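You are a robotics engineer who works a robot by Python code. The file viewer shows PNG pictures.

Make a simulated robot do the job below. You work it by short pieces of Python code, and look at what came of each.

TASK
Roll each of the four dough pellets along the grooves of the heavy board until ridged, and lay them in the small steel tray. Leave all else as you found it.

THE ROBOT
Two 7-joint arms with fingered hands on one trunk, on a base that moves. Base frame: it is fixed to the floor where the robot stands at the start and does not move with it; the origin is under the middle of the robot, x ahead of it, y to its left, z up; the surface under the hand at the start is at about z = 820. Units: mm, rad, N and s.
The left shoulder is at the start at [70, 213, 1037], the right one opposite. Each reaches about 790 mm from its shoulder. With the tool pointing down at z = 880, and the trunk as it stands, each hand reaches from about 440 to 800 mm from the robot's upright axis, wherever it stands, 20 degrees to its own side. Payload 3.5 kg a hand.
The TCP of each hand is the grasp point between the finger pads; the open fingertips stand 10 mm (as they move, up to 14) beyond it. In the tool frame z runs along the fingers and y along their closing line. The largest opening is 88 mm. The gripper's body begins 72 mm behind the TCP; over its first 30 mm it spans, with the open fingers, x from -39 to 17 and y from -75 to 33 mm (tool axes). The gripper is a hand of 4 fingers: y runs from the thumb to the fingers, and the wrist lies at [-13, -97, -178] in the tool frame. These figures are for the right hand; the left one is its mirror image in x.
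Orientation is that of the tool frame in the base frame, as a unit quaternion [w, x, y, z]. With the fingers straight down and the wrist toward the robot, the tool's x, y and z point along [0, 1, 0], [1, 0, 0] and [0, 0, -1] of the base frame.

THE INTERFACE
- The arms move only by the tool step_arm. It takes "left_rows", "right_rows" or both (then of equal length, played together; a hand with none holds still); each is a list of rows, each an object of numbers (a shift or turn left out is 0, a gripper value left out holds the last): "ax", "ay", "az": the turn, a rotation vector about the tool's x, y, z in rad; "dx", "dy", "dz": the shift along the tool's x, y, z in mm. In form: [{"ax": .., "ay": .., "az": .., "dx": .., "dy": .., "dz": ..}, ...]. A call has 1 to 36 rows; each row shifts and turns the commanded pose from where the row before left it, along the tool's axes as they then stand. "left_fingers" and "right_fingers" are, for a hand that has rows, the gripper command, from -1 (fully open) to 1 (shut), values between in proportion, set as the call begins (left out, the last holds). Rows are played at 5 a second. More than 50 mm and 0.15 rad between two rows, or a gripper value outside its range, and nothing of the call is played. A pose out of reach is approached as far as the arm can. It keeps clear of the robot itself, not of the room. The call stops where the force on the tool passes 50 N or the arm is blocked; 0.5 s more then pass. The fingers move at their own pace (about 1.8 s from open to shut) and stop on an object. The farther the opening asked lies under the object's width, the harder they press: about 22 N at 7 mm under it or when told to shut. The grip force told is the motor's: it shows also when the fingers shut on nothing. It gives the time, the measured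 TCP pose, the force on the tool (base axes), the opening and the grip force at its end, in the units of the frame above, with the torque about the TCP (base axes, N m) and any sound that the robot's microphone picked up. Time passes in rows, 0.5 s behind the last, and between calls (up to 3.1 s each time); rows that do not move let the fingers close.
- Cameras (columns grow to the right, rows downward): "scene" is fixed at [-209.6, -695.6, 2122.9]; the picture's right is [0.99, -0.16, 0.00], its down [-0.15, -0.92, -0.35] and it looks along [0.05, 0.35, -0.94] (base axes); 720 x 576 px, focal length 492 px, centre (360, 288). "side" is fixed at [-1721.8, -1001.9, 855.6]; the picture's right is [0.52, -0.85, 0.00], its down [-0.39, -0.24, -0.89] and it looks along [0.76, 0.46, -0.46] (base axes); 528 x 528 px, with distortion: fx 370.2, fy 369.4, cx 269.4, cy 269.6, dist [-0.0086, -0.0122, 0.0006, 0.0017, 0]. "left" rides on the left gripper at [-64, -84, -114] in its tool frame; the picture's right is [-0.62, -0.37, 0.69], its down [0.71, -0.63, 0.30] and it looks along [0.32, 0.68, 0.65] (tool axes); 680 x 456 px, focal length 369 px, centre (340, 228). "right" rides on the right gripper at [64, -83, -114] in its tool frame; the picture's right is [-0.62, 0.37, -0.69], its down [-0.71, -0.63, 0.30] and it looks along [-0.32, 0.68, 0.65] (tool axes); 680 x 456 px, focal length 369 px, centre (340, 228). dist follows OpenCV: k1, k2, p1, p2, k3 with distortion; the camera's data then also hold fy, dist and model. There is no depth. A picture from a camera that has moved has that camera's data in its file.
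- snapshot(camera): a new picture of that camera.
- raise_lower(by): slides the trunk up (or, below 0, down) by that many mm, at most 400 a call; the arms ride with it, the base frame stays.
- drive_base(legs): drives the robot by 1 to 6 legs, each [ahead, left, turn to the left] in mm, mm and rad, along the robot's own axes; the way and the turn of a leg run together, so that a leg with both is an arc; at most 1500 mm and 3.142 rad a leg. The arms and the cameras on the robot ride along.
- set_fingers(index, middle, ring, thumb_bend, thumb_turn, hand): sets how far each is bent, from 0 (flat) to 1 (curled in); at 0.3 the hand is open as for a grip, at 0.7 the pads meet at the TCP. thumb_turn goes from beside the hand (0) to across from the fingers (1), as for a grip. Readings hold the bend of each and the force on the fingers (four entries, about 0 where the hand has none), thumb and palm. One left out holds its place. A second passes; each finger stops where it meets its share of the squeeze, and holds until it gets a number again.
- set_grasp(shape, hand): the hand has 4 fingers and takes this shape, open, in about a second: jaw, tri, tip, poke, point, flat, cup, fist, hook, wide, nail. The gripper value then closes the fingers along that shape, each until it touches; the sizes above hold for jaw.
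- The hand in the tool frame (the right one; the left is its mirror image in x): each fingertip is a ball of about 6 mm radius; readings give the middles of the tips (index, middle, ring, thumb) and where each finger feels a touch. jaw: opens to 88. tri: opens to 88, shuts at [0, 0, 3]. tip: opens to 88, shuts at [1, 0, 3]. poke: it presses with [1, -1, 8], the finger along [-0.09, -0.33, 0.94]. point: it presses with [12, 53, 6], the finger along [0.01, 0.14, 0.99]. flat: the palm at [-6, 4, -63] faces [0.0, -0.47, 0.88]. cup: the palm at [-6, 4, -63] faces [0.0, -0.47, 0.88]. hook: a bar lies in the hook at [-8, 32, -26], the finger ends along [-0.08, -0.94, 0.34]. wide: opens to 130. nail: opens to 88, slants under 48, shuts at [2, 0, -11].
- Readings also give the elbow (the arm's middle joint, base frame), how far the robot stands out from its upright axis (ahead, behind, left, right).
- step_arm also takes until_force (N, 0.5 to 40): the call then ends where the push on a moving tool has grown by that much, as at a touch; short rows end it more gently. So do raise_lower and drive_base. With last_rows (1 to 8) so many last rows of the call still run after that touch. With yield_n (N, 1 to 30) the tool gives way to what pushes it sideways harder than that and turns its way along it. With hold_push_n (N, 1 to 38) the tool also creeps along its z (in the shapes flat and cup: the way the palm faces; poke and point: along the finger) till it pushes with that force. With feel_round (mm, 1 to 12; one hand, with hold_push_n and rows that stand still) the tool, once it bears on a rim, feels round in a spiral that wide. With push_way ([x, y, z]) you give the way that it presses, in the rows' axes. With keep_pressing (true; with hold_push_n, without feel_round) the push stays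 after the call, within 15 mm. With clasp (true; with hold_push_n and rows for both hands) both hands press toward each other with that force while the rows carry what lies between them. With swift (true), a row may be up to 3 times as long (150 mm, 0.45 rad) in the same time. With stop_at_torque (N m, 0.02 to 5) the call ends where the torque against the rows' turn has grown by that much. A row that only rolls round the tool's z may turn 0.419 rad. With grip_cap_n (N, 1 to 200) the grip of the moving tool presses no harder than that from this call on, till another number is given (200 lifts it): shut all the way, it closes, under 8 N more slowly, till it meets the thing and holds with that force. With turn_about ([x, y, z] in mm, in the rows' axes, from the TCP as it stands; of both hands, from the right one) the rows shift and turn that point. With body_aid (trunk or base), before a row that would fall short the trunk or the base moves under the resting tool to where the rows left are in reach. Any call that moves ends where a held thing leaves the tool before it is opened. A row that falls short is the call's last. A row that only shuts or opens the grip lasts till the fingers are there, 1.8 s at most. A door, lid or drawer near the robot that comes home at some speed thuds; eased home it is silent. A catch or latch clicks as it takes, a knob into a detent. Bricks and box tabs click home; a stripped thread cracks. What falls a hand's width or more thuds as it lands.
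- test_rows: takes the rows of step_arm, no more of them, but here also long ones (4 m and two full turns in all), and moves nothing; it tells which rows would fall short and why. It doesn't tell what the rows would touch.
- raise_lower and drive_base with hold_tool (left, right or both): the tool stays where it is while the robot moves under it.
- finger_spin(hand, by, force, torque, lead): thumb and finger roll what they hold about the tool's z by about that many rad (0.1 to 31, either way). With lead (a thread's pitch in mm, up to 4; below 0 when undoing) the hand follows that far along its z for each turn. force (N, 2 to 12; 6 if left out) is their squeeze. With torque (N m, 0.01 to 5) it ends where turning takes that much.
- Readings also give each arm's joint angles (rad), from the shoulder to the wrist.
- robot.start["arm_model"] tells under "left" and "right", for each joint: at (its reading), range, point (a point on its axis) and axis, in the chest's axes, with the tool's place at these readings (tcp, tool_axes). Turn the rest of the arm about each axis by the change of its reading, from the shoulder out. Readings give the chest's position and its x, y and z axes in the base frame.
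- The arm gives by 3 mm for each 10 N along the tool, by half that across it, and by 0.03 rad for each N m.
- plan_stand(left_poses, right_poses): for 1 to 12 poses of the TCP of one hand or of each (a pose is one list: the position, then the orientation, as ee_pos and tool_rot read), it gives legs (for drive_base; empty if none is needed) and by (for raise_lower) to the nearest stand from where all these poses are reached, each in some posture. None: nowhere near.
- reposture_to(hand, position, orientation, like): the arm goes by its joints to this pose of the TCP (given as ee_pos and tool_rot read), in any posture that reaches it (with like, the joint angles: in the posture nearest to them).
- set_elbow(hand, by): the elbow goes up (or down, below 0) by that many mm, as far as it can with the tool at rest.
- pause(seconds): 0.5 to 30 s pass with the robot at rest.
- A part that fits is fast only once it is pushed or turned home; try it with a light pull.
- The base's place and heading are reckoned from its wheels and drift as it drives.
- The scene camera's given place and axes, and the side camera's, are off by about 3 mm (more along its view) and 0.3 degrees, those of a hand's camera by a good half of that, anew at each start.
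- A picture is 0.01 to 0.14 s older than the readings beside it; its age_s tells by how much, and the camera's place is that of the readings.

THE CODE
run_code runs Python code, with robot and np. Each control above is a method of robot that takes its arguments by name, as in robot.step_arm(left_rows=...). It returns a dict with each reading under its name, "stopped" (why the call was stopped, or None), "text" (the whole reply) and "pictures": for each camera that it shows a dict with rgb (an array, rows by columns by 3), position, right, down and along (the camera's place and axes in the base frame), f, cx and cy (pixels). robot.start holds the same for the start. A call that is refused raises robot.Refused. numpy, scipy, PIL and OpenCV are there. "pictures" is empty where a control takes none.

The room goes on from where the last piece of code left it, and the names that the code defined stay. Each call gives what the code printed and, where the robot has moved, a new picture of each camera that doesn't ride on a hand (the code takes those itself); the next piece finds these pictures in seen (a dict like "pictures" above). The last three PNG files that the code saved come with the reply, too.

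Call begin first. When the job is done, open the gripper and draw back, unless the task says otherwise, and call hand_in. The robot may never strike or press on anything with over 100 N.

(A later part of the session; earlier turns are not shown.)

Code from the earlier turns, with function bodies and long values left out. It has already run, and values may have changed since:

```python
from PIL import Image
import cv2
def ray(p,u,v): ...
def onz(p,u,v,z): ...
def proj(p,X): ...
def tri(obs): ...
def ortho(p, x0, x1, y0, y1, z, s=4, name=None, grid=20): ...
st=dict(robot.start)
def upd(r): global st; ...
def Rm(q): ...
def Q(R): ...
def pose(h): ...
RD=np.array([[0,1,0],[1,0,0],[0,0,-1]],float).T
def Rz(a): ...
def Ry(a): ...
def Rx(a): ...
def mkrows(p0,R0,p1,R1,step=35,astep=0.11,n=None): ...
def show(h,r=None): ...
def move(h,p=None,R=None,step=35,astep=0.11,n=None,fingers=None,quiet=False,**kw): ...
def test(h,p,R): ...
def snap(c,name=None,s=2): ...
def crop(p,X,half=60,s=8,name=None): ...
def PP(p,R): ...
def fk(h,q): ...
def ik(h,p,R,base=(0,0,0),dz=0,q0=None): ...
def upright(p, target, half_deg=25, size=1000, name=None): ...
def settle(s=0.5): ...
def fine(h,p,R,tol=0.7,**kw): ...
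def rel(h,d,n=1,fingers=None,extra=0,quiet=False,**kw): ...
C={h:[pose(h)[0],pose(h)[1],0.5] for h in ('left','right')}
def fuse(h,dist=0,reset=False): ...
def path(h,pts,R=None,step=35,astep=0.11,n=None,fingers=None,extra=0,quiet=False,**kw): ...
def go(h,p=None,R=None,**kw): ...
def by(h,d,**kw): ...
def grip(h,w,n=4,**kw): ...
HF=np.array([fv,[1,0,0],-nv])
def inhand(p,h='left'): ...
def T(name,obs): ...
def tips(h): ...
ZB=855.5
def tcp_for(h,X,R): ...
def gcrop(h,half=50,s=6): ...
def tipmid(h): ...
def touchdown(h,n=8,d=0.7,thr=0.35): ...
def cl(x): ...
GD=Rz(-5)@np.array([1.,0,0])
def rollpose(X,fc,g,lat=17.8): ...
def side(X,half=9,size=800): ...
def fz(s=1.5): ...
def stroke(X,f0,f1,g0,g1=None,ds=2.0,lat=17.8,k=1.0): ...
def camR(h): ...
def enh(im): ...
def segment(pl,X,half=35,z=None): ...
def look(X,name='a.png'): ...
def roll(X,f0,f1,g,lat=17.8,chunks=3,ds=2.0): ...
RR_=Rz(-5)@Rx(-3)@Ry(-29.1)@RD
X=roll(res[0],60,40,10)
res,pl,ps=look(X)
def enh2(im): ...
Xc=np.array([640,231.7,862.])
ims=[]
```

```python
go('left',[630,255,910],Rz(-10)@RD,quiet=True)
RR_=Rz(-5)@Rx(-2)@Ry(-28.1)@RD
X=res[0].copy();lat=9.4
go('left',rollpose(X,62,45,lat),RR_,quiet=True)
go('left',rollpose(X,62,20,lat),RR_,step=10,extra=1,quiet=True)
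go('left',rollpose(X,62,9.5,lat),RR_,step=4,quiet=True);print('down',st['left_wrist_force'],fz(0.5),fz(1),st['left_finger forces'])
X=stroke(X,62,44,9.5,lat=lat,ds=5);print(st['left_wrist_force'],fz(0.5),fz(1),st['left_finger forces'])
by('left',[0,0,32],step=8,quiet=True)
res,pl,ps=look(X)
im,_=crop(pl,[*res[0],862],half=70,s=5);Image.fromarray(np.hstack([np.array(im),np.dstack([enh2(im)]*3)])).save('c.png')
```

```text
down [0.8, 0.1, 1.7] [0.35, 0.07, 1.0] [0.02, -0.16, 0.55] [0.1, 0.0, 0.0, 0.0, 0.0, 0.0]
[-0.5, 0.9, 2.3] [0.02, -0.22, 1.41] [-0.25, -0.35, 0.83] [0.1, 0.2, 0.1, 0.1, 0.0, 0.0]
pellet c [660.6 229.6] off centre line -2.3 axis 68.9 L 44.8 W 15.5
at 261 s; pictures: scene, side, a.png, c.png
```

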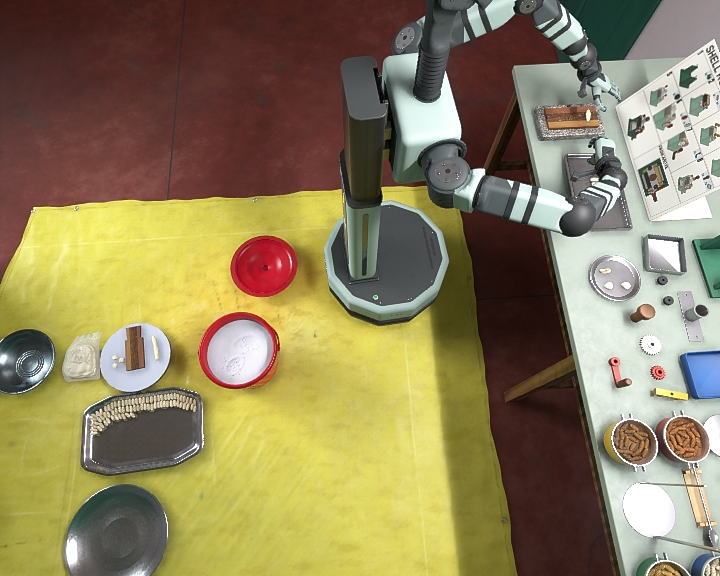

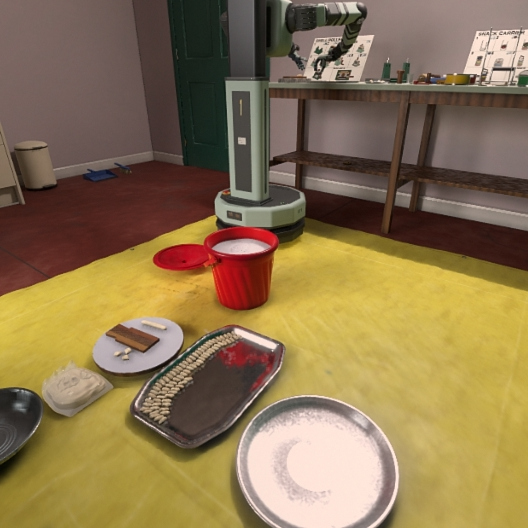

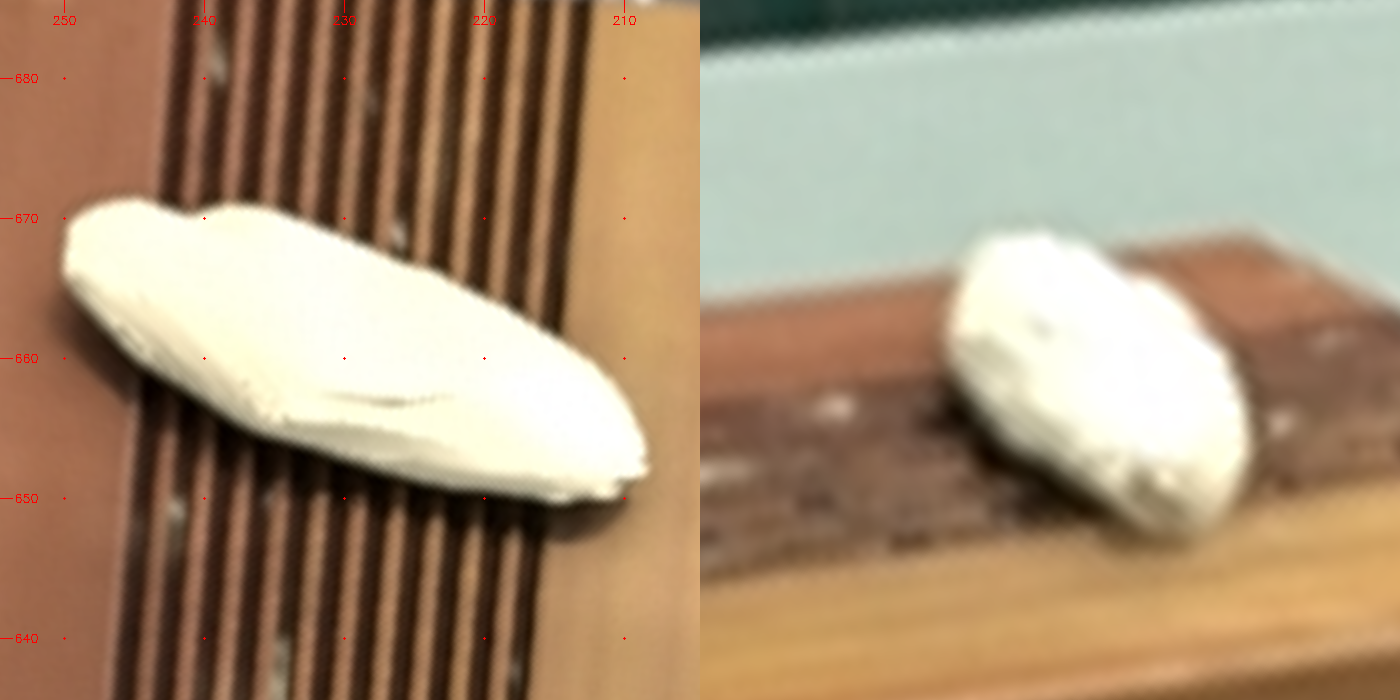

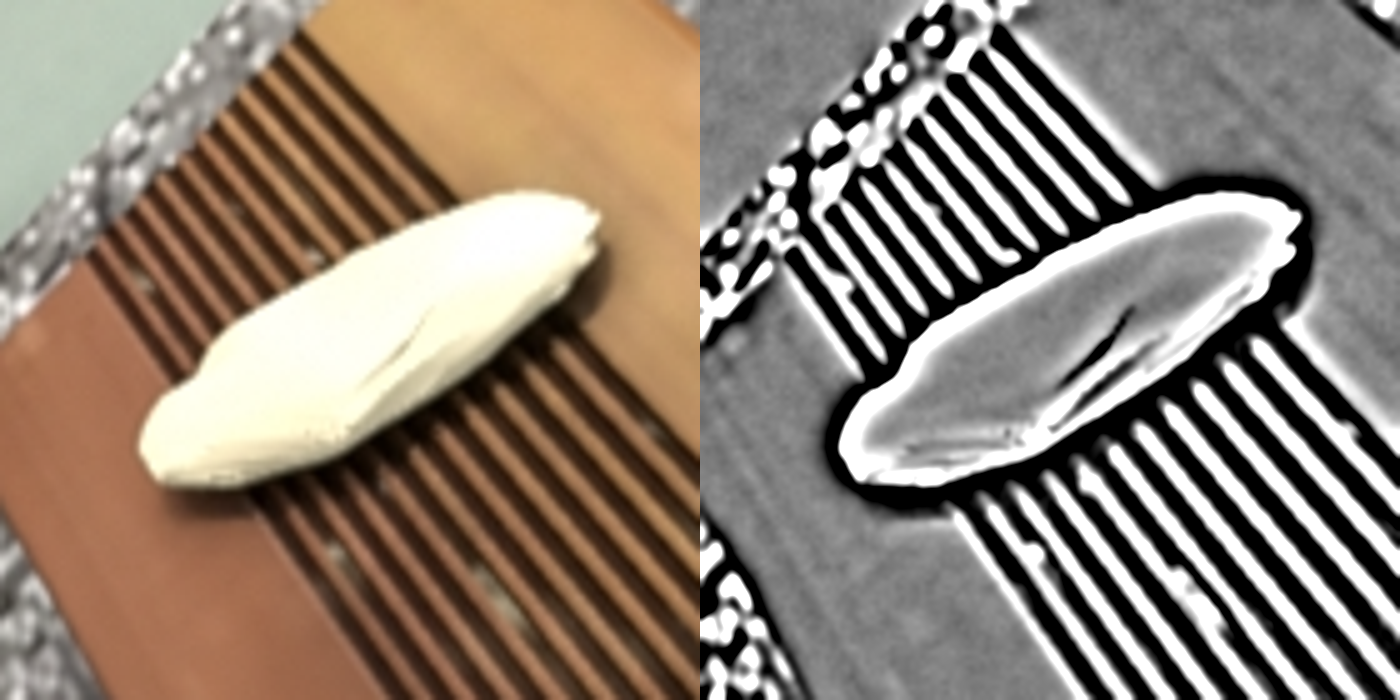

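```python
RR_=Rz(-5)@Rx(-3)@Ry(-28.6)@RD
def quick(X,f0,f1,g,lat=17.8,ds=5.0,dy=0.0,verbose=True):
    X=np.array(X,float)
    go('left',rollpose(X,f0,40,lat),RR_,quiet=True)
    go('left',rollpose(X,f0,20,lat),RR_,step=10,extra=2,quiet=True)
    n=int(np.ceil(abs(f0-f1)/ds));pts=[rollpose(X,f0,g+4,lat),rollpose(X,f0,g,lat)]
    for i in range(1,n+1):
        t=i/n;f=f0+(f1-f0)*t;Xi=X+GD[:2]*(f0-f)
        pts.append(rollpose(Xi+[0,2*dy*t],f,g,lat))
    r=path('left',pts,RR_,n=1,quiet=True)
    if verbose: print('F',st['left_wrist_force'],st['left_finger forces'],(np.array(st['left_ee_pos'])-pts[-1]).round(1),r['stopped'])
    by('left',[0,0,30],step=12,quiet=True)
    return Xi+[0,dy]
def look2(X):
    go('left',[X[0]+10,X[1]+20,885],Rz(-25)@RD,extra=1,quiet=True)
    pl=snap('left');res=segment(pl,X);c=X if res is None else res[0]
    return res,ortho(pl,c[0]-18,c[0]+18,c[1]-30,c[1]+30,ZB+6.5,s=12,grid=10),pl
ims=[]
for i in range(4):
    X=quick(res[0],42,62,10.5,dy=np.clip(cl(res[0][0])-res[0][1],-2,2))
    res,im,pl=look2(X);ims.append(im)
    if res is None or abs(res[1]-85)>30: break
while len(ims)<4: ims.append(ims[-1]*0)
Image.fromarray(np.vstack([np.hstack(ims[:2]),np.hstack(ims[2:])])).save('a.png')
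```

```text
F [0.1, 0.4, 0.5] [0.1, 0.1, 0.1, 0.0, 0.1, 0.0] [ 0.4 -1.2 -0.1] None
pellet c [631.4 234.7] off centre line 0.2 axis 71.0 L 46.0 W 14.1
F [0.5, -0.4, 0.4] [0.0, 0.0, 0.0, 0.0, 0.0, 0.1] [-0.2  1.   1.6] None
pellet c [604.9 237.9] off centre line 1.1 axis 77.4 L 44.5 W 14.9
F [-0.3, 0.4, 0.8] [0.1, 0.1, 0.1, 0.0, 0.0, 0.0] [0.4 2.1 0.6] None
pellet c [584.4 239.4] off centre line 0.8 axis 84.8 L 44.2 W 15.8
F [-0.4, -0.5, 0.7] [0.0, 0.0, 0.1, 0.0, 0.1, 0.0] [-0.6 -0.2 -0.9] None
pellet c [562.  239.6] off centre line -1.0 axis 85.3 L 45.8 W 16.1
Traceback (most recent call last):
  File "code45", line 25, in <module>
    Image.fromarray(np.vstack([np.hstack(ims[:2]),np.hstack(ims[2:])])).save('a.png')
                    ~~~~~~~~~^^^^^^^^^^^^^^^^^^^^^^^^^^^^^^^^^^^^^^^^^
ValueError: all the input array dimensions except for the concatenation axis must match exactly, but along dimension 1, the array at index 0 has size 1439 and the array at index 1 has size 1440
at 291 s; pictures: scene, side
```

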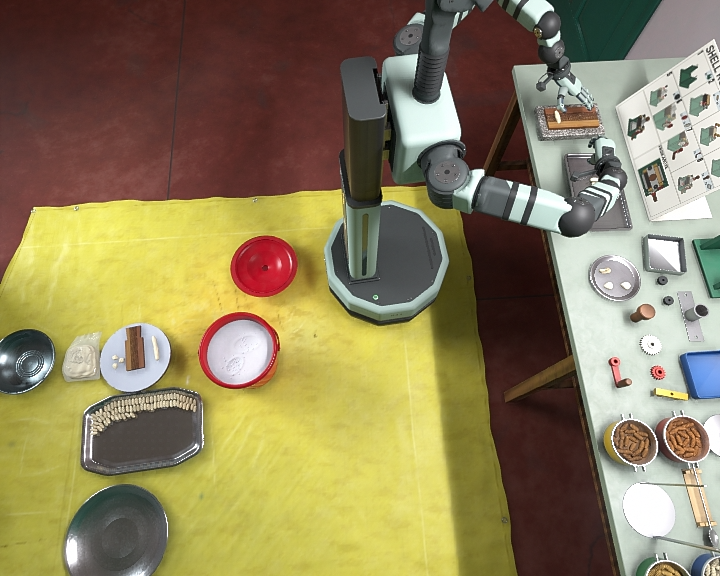

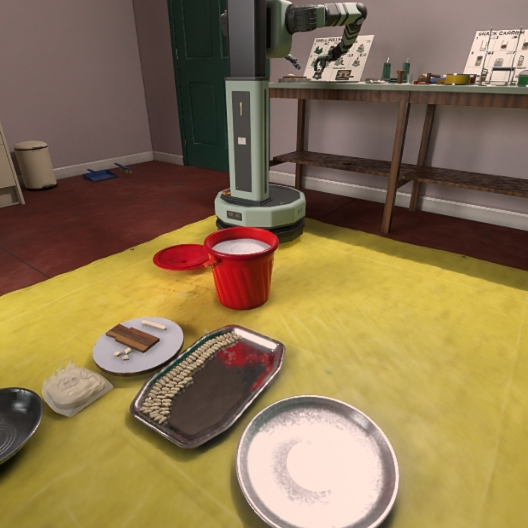

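```python
def tile(ims,cols=2,name='a.png'):
    ims=[np.array(i) for i in ims];H=max(i.shape[0] for i in ims);W=max(i.shape[1] for i in ims)
    rows=int(np.ceil(len(ims)/cols));out=np.zeros((rows*H,cols*W,3),np.uint8)
    for k,i in enumerate(ims):
        if i.ndim==2: i=np.dstack([i]*3)
        out[k//cols*H:k//cols*H+i.shape[0],k%cols*W:k%cols*W+i.shape[1]]=i
    Image.fromarray(out).save(name)
tile(ims)
im,_=crop(pl,[*res[0],862],half=70,s=5);tile([im,enh2(im)],2,'c.png')
ps=snap('right');upright(ps,[*res[0],863],5,900,'u.png');
```

```text
at 291 s; pictures: a.png, c.png, u.png
```

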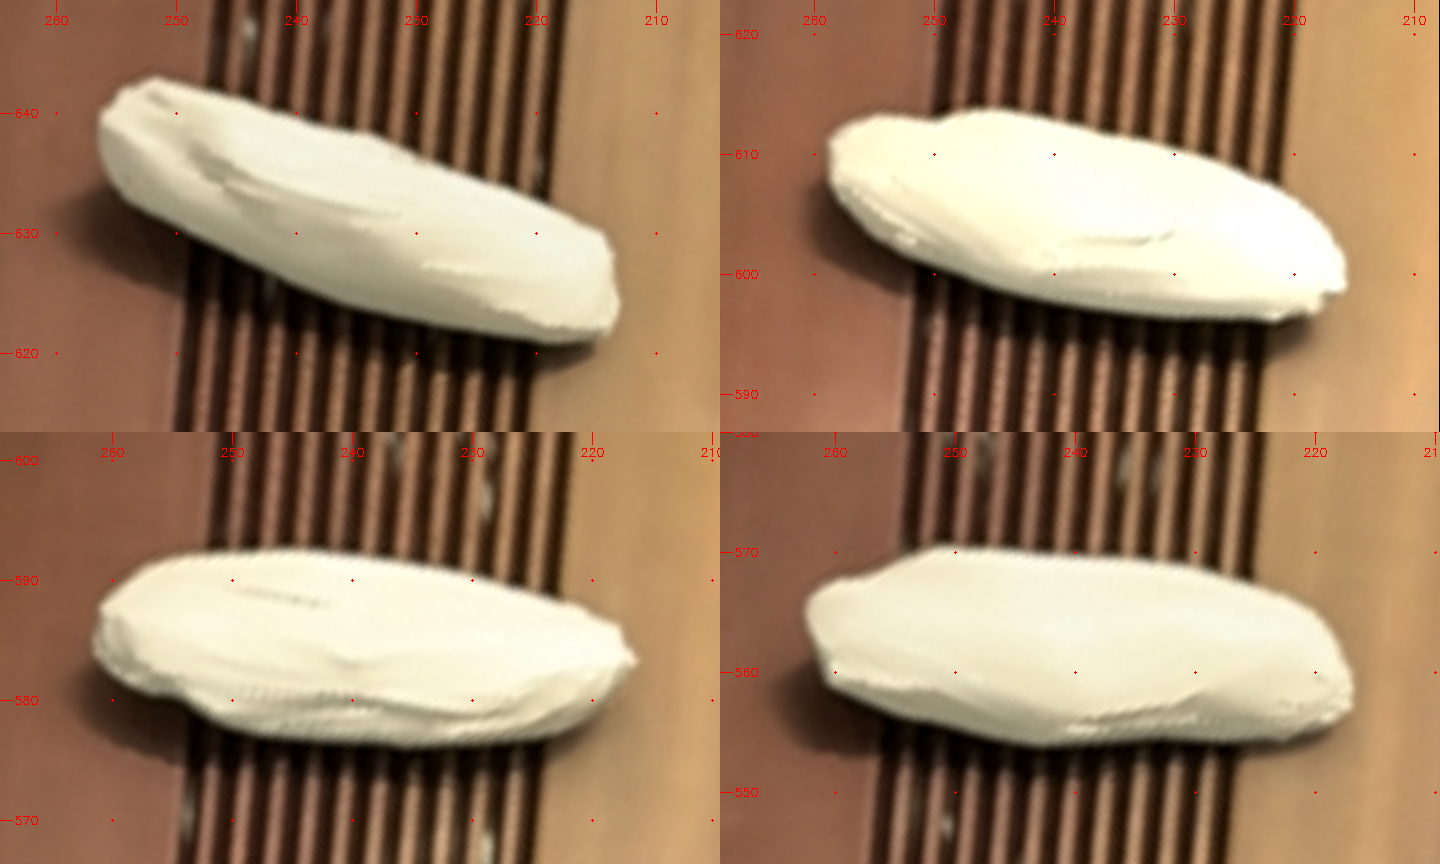

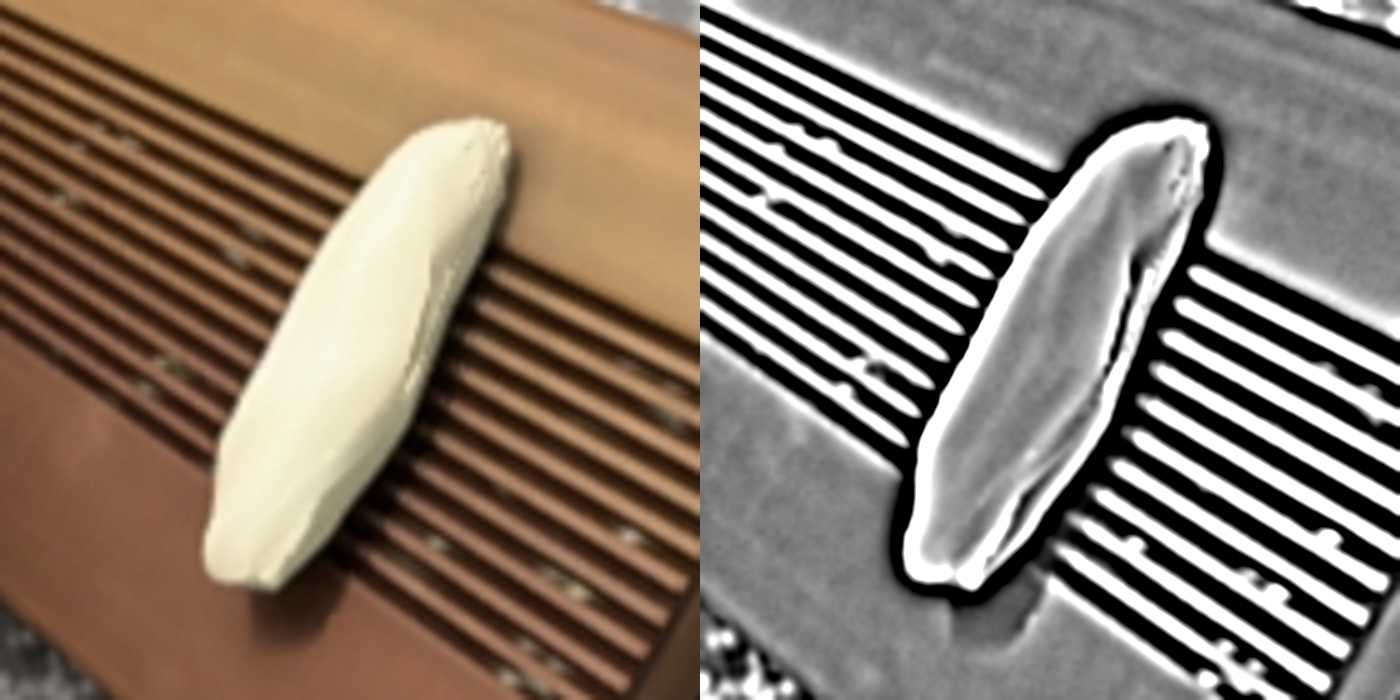

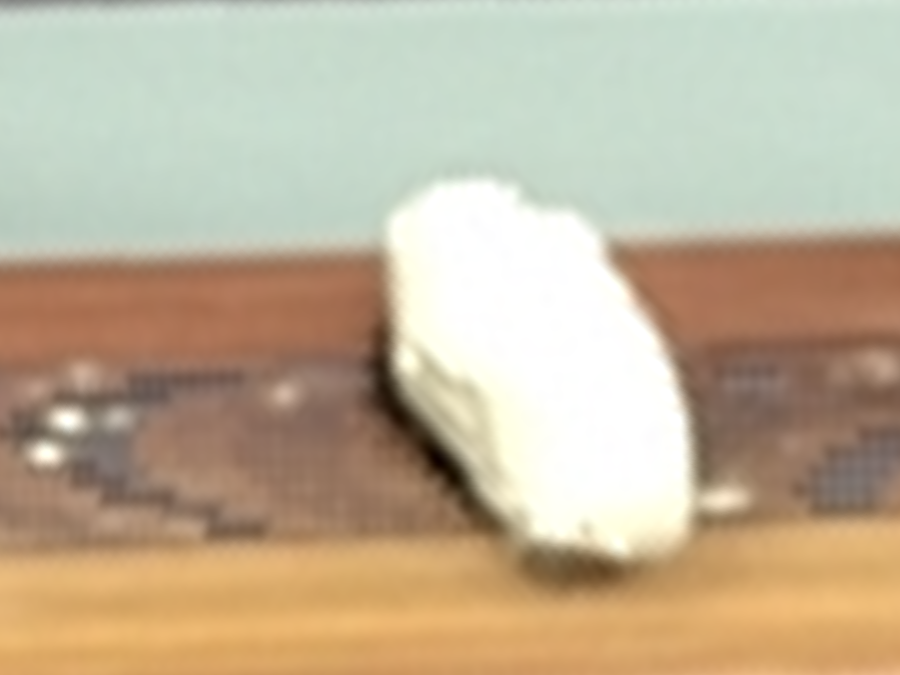

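```python
c1=res[0].copy()
go('left',[560,330,940],Rz(-25)@RD,quiet=True)
go('left',[585,385,930],Rz(-25)@RD,quiet=True)
go('right',[590,120,920],Rz(80)@RD,quiet=True)
grip('right',56,n=3)
RC=Rz(85)@RD
go('right',tcp_for('right',[c1[0],c1[1],895],RC),RC,quiet=True)
go('right',tcp_for('right',[c1[0],c1[1],875],RC),RC,step=8,extra=2)
pr=snap('right','r.png');segment(pr,c1)
print(tips('right'))
pl=snap('left','l.png')
```

```text
right t 296.6 pos [591.2, 121.9, 919.2] F [0.3, -0.5, 0.6] w 55.8 g 0.1 ff [0.0, 0.1, 0.0, 0.0, 0.0, 0.1] stop None
right t 299.0 pos [560.8, 239.4, 877.9] F [0.4, -0.4, 0.1] w 55.8 g 0.1 ff [0.1, 0.0, 0.0, 0.1, 0.0, 0.0] stop None
   est [561.6 239.7 877.9]
pellet c [565.5 240.8] off centre line 0.6 axis 85.3 L 48.3 W 15.2
[[556.94 274.59 874.98]
 [571.33 272.66 875.16]
 [582.14 231.89 924.95]
 [558.84 205.18 874.97]]
at 299 s; pictures: scene, side, r.png, l.png
```

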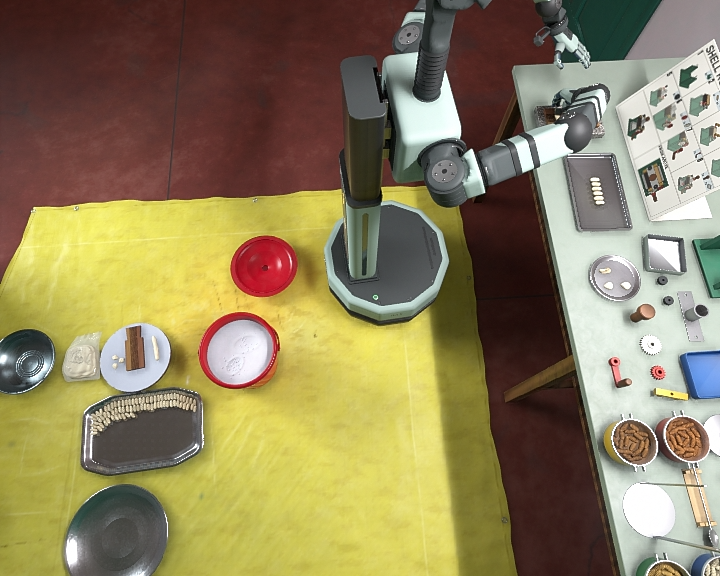

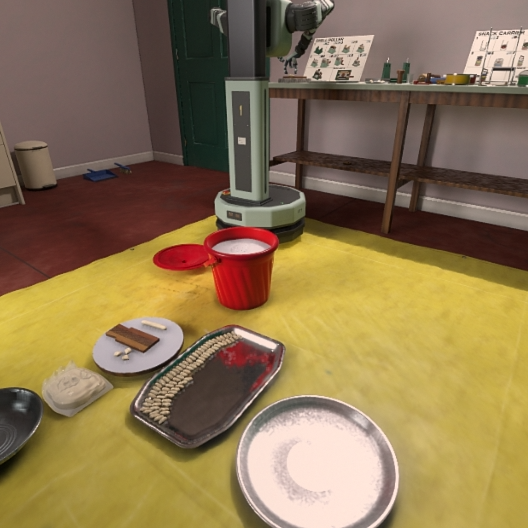

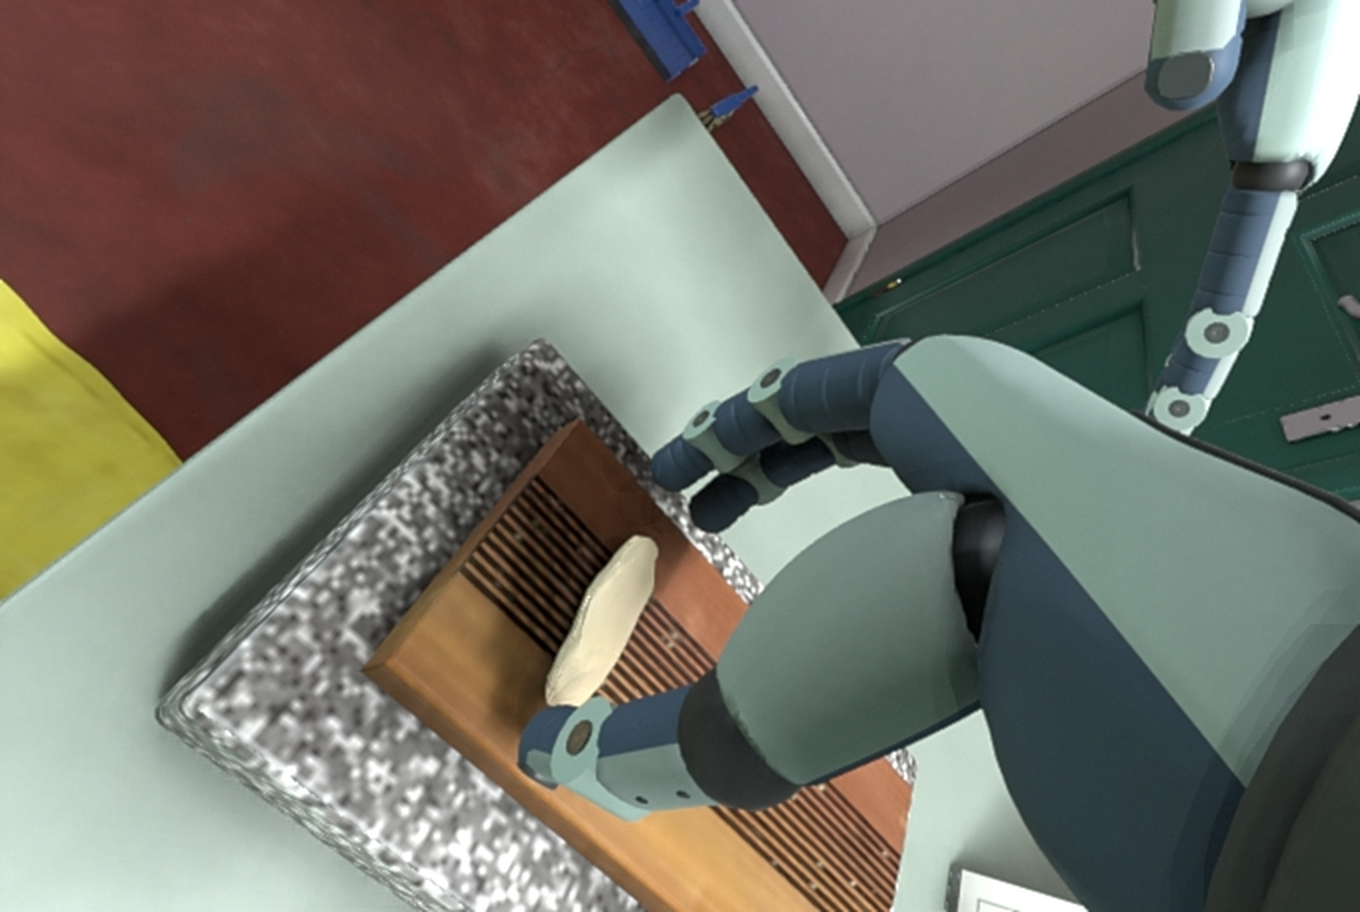

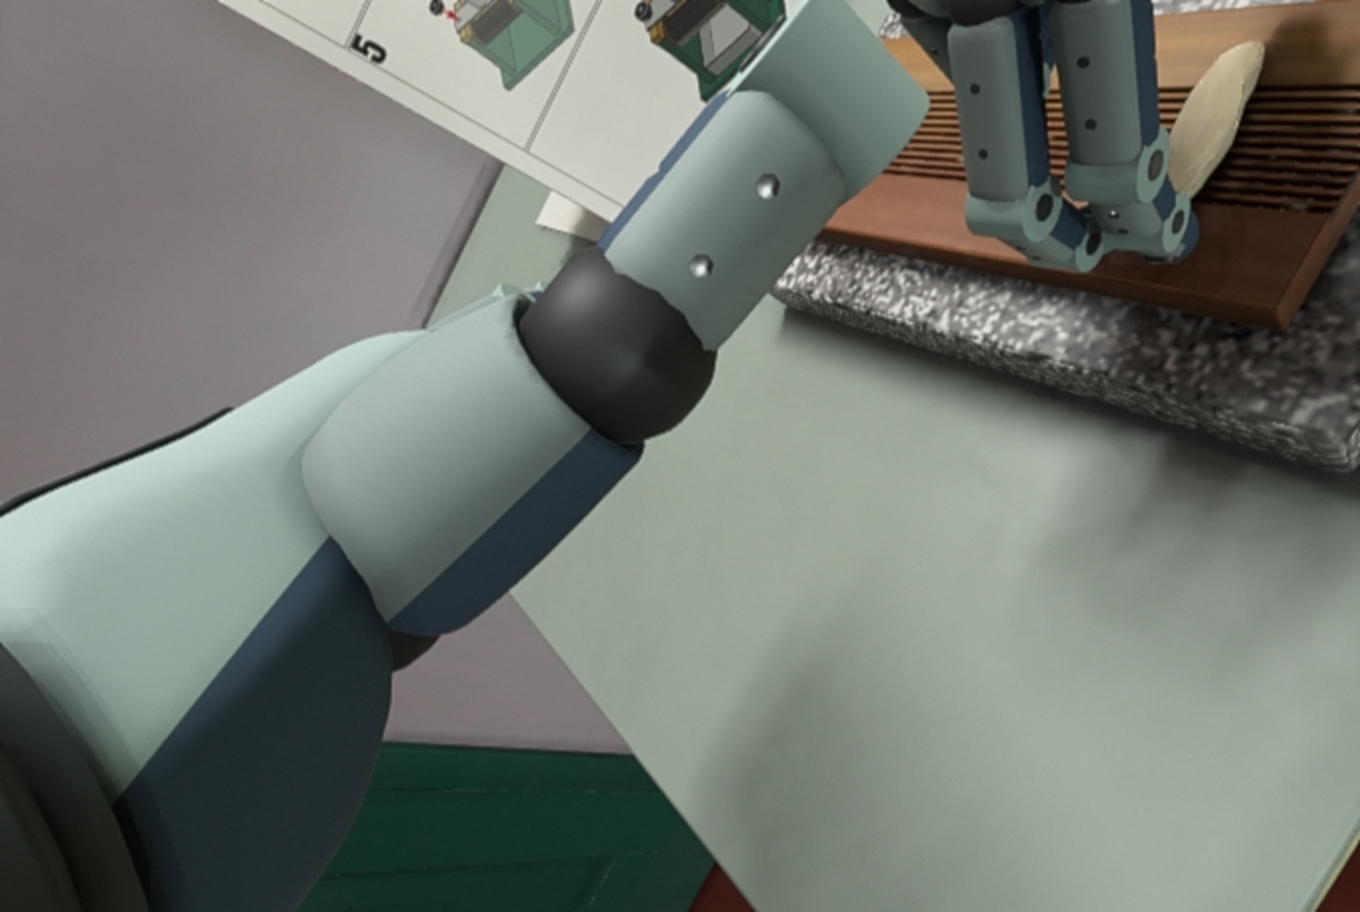

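```python
go('right',tcp_for('right',[563.3,240,864.5],RC),RC,step=4,extra=2)
ims=[gcrop('right',70,4)]
for w in (42,37,32):
    grip('right',w,n=4,grip_cap_n=2);ims.append(gcrop('right',70,4))
tile(ims,2,'c.png')
```

```text
right t 300.0 pos [562.5, 240.2, 867.0] F [0.4, -0.1, -0.3] w 55.8 g 0.1 ff [0.1, 0.0, 0.1, 0.0, 0.0, 0.0] stop None
   est [563.1 240.2 867.2]
right t 301.6 pos [562.6, 240.1, 867.1] F [0.0, 0.2, -0.2] w 42.5 g 0.1 ff [0.0, 0.1, 0.0, 0.1, 0.0, 0.0] stop None
right t 303.0 pos [562.6, 240.1, 867.1] F [0.2, -0.2, 1.2] w 33.3 g 0.4 ff [0.0, 0.1, 0.0, 0.1, 0.0, 0.0] stop None
right t 304.2 pos [562.6, 240.2, 867.1] F [0.0, 0.5, -0.5] w 31.5 g 0.5 ff [0.0, 0.0, 0.0, 0.0, 0.1, 0.0] stop None
at 304 s; pictures: scene, side, c.png
```

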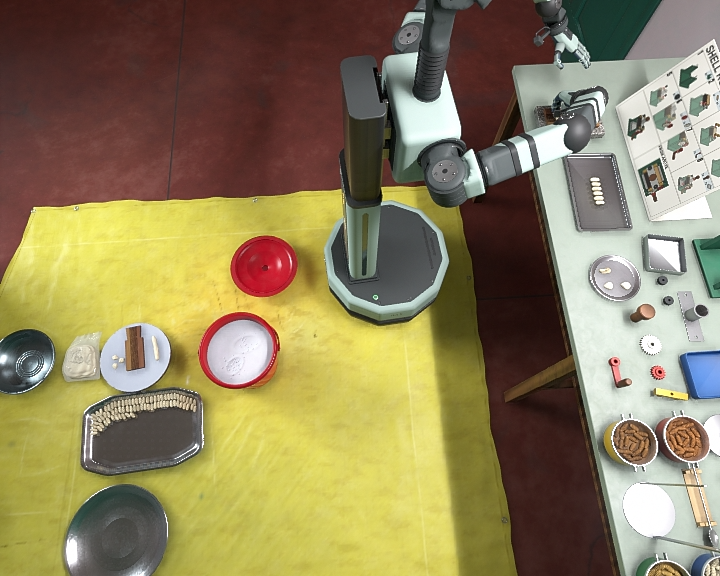

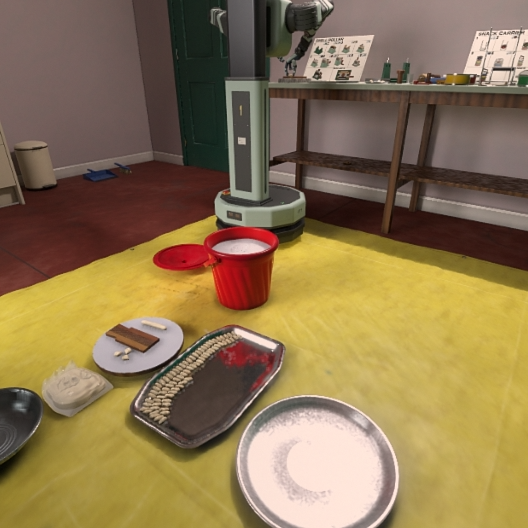

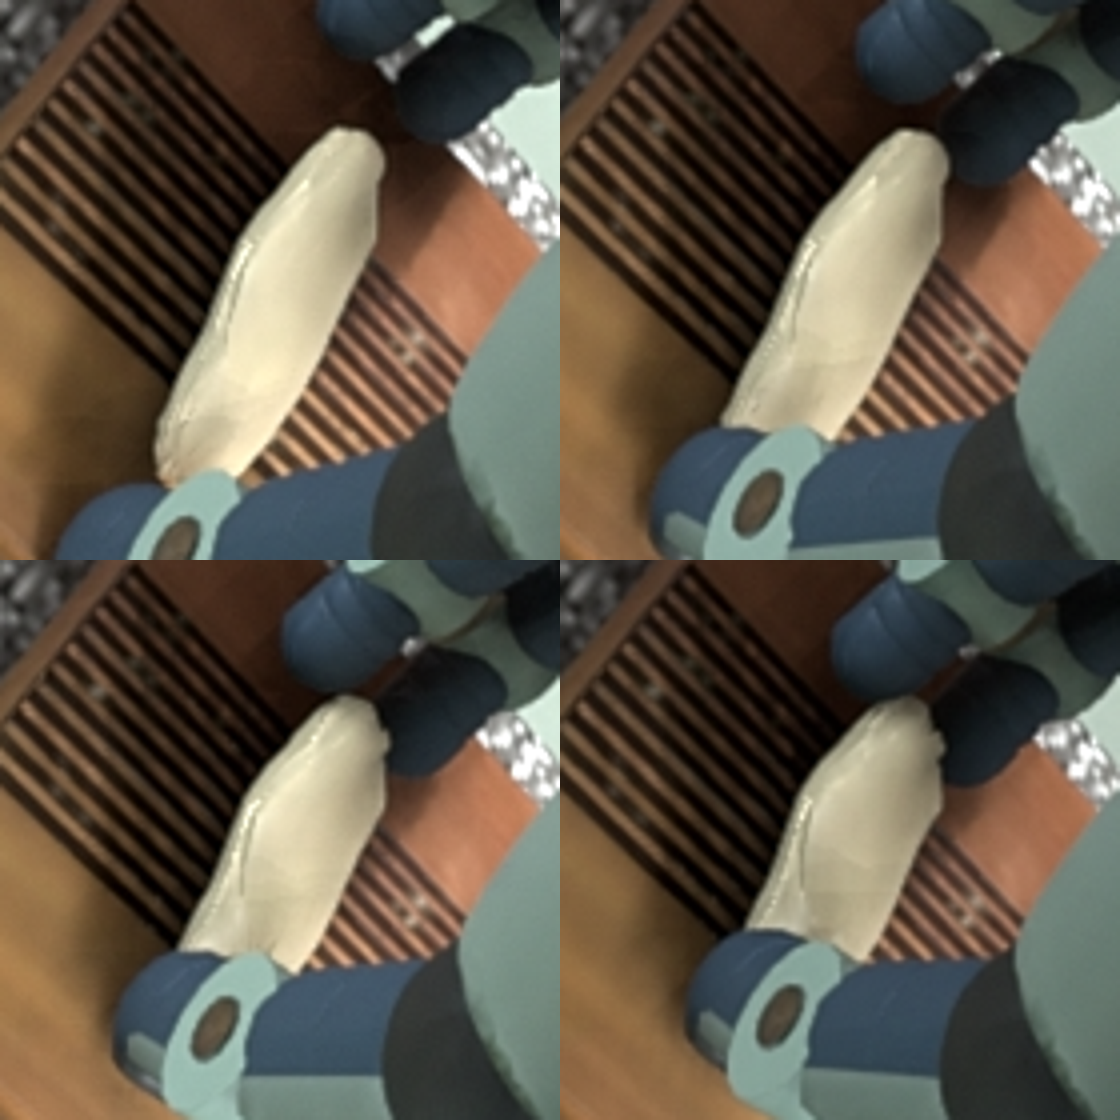

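```python
grip('right',25,n=4,grip_cap_n=2);ims=[gcrop('right',70,4)]
grip('right',45,n=3);ims.append(gcrop('right',70,4))
by('right',[0,0,30],step=8,quiet=True);ims.append(gcrop('right',70,4))
tile(ims,3,'c.png')
go('right',[590,120,920],Rz(80)@RD,quiet=True)
RV=Rz(70)@Ry(-28)@RD
go('right',[610,80,885],RV,quiet=True)
go('left',[570,290,920],Rz(-20)@RD,quiet=True)
res,pl,ps=look([563,240])
```

```text
right t 305.5 pos [562.6, 240.1, 867.1] F [-0.4, 0.7, 0.2] w 27.2 g 1.9 ff [0.0, 0.0, 0.0, 0.1, 0.0, 0.1] stop None
right t 306.9 pos [562.6, 240.2, 867.1] F [0.0, 1.2, -0.3] w 44.2 g 0.1 ff [0.1, 0.0, 0.0, 0.1, 0.1, 0.0] stop None
pellet c [562.5 241.4] off centre line 0.9 axis 93.4 L 39.8 W 16.7
at 313 s; pictures: scene, side, c.png, a.png
```

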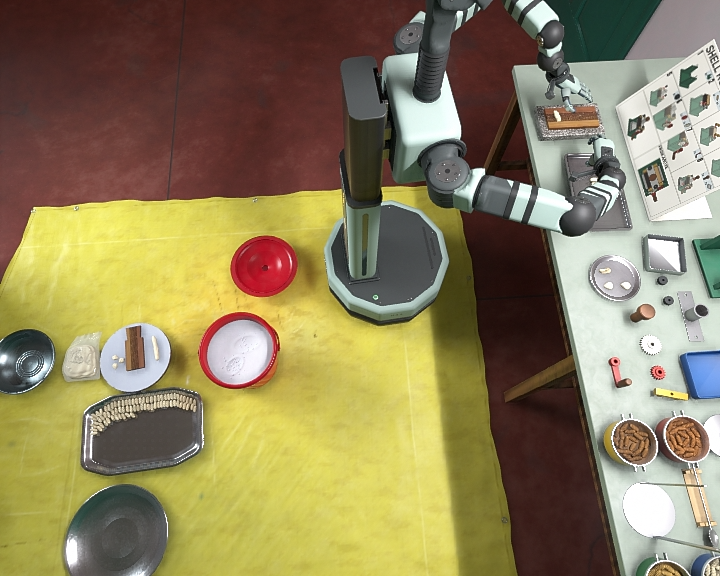

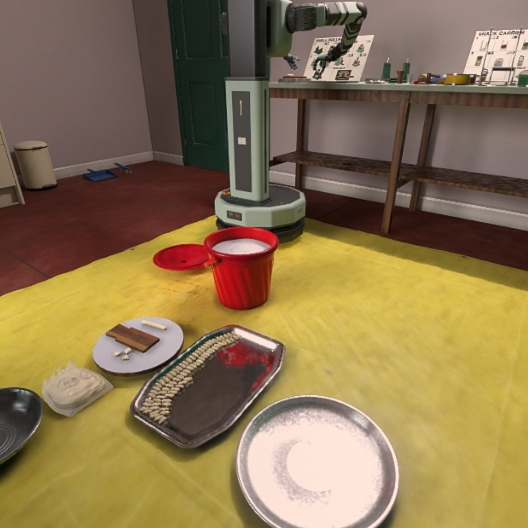

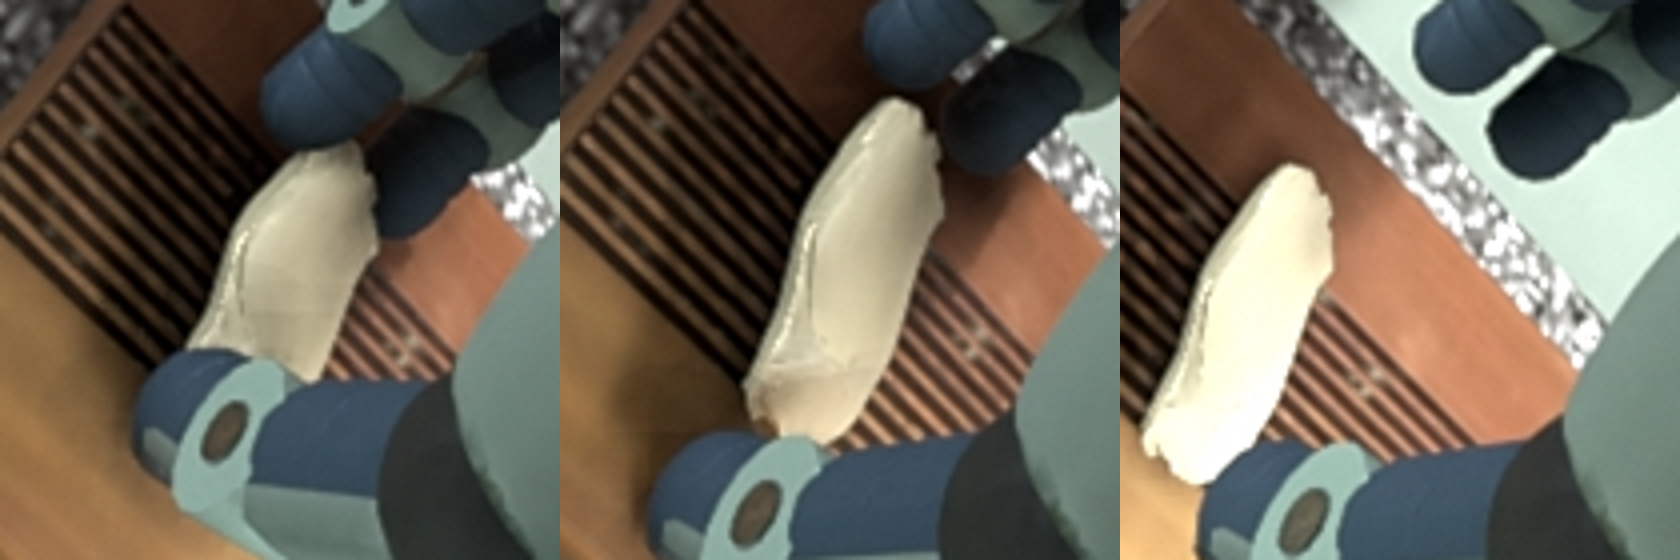

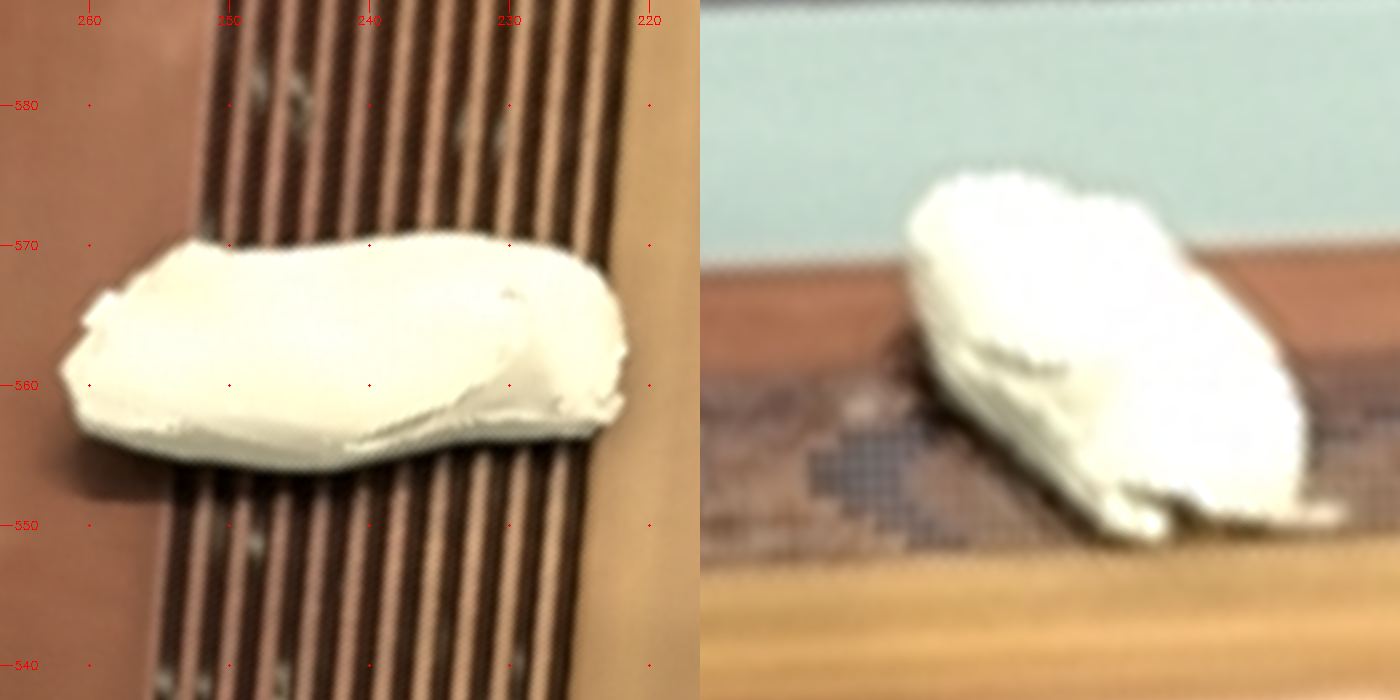

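```python
RR_=Rz(-5)@Rx(-3)@Ry(-28.1-6)@RD
X=res[0].copy()
q,e,pts=ik('left',rollpose(X,62,8),RR_,(30,129,0),60,st['left_joint angles']);print(q,e,pts[3:])
go('left',rollpose(X,62,60),RR_,quiet=True)
p0,R0=C['left'][0],C['left'][1]
print(robot.test_rows(left_rows=mkrows(p0,R0,rollpose(X,62,8),RR_,step=15)+mkrows(rollpose(X,62,8),RR_,rollpose(X+[26,-2],36,8),RR_,step=15))['text'])
print(st['left_joint angles'],[(HF@np.array(t)).round(1) for t in st['left_fingertips']])
```

```text
[ 1.69  0.38  0.79  2.21  0.82  1.55 -0.01] 0.0034095371693810897 [[ 382.02  430.06 1111.75]
 [ 349.13  261.3   969.  ]
 [ 326.76  258.72  900.3 ]
 [ 378.56  253.26  882.5 ]]
every row is in reach
left fingertips at the last pose, as now bent (base frame): [[612.0, 210.0, 866.0], [622.0, 228.0, 863.0], [617.0, 247.0, 864.0], [515.0, 151.0, 857.0]]
[1.206, 0.644, 1.639, 2.311, 1.433, 1.564, -0.171] [array([ 61. , -10.5,  56.8]), array([70.4,  7.9, 53.2]), array([62.7, 26.2, 56.4]), array([-30.9, -76.5,  53.8])]
at 316 s; pictures: scene, side
```

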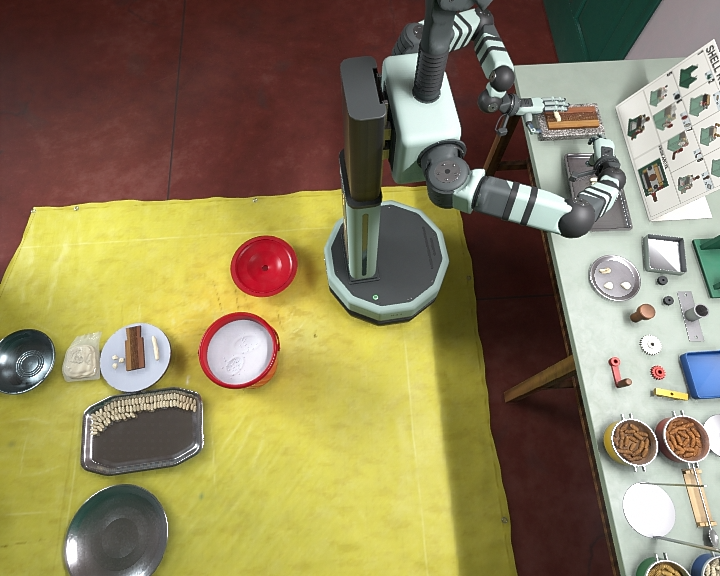

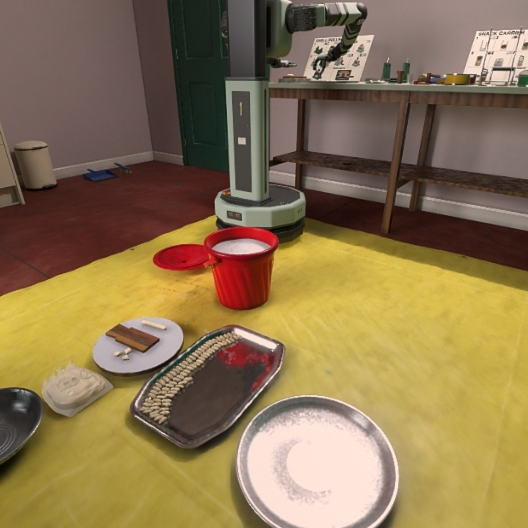

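```python
X=quick(res[0],61,37,8,ds=6)
RR_=Rz(-5)@Rx(-3)@Ry(-28.6)@RD
res,pl,ps=look(X)
im,_=crop(pl,[*res[0],862],half=70,s=5);tile([im,enh2(im)],2,'c.png')
```

```text
F [-0.1, -0.3, 1.2] [0.0, 0.0, 0.1, 0.0, 0.0, 0.0] [ 1.9  1.5 -0.2] None
pellet c [589.3 239.6] off centre line 1.4 axis 89.7 L 42.5 W 13.5
at 323 s; pictures: scene, side, a.png, c.png
```

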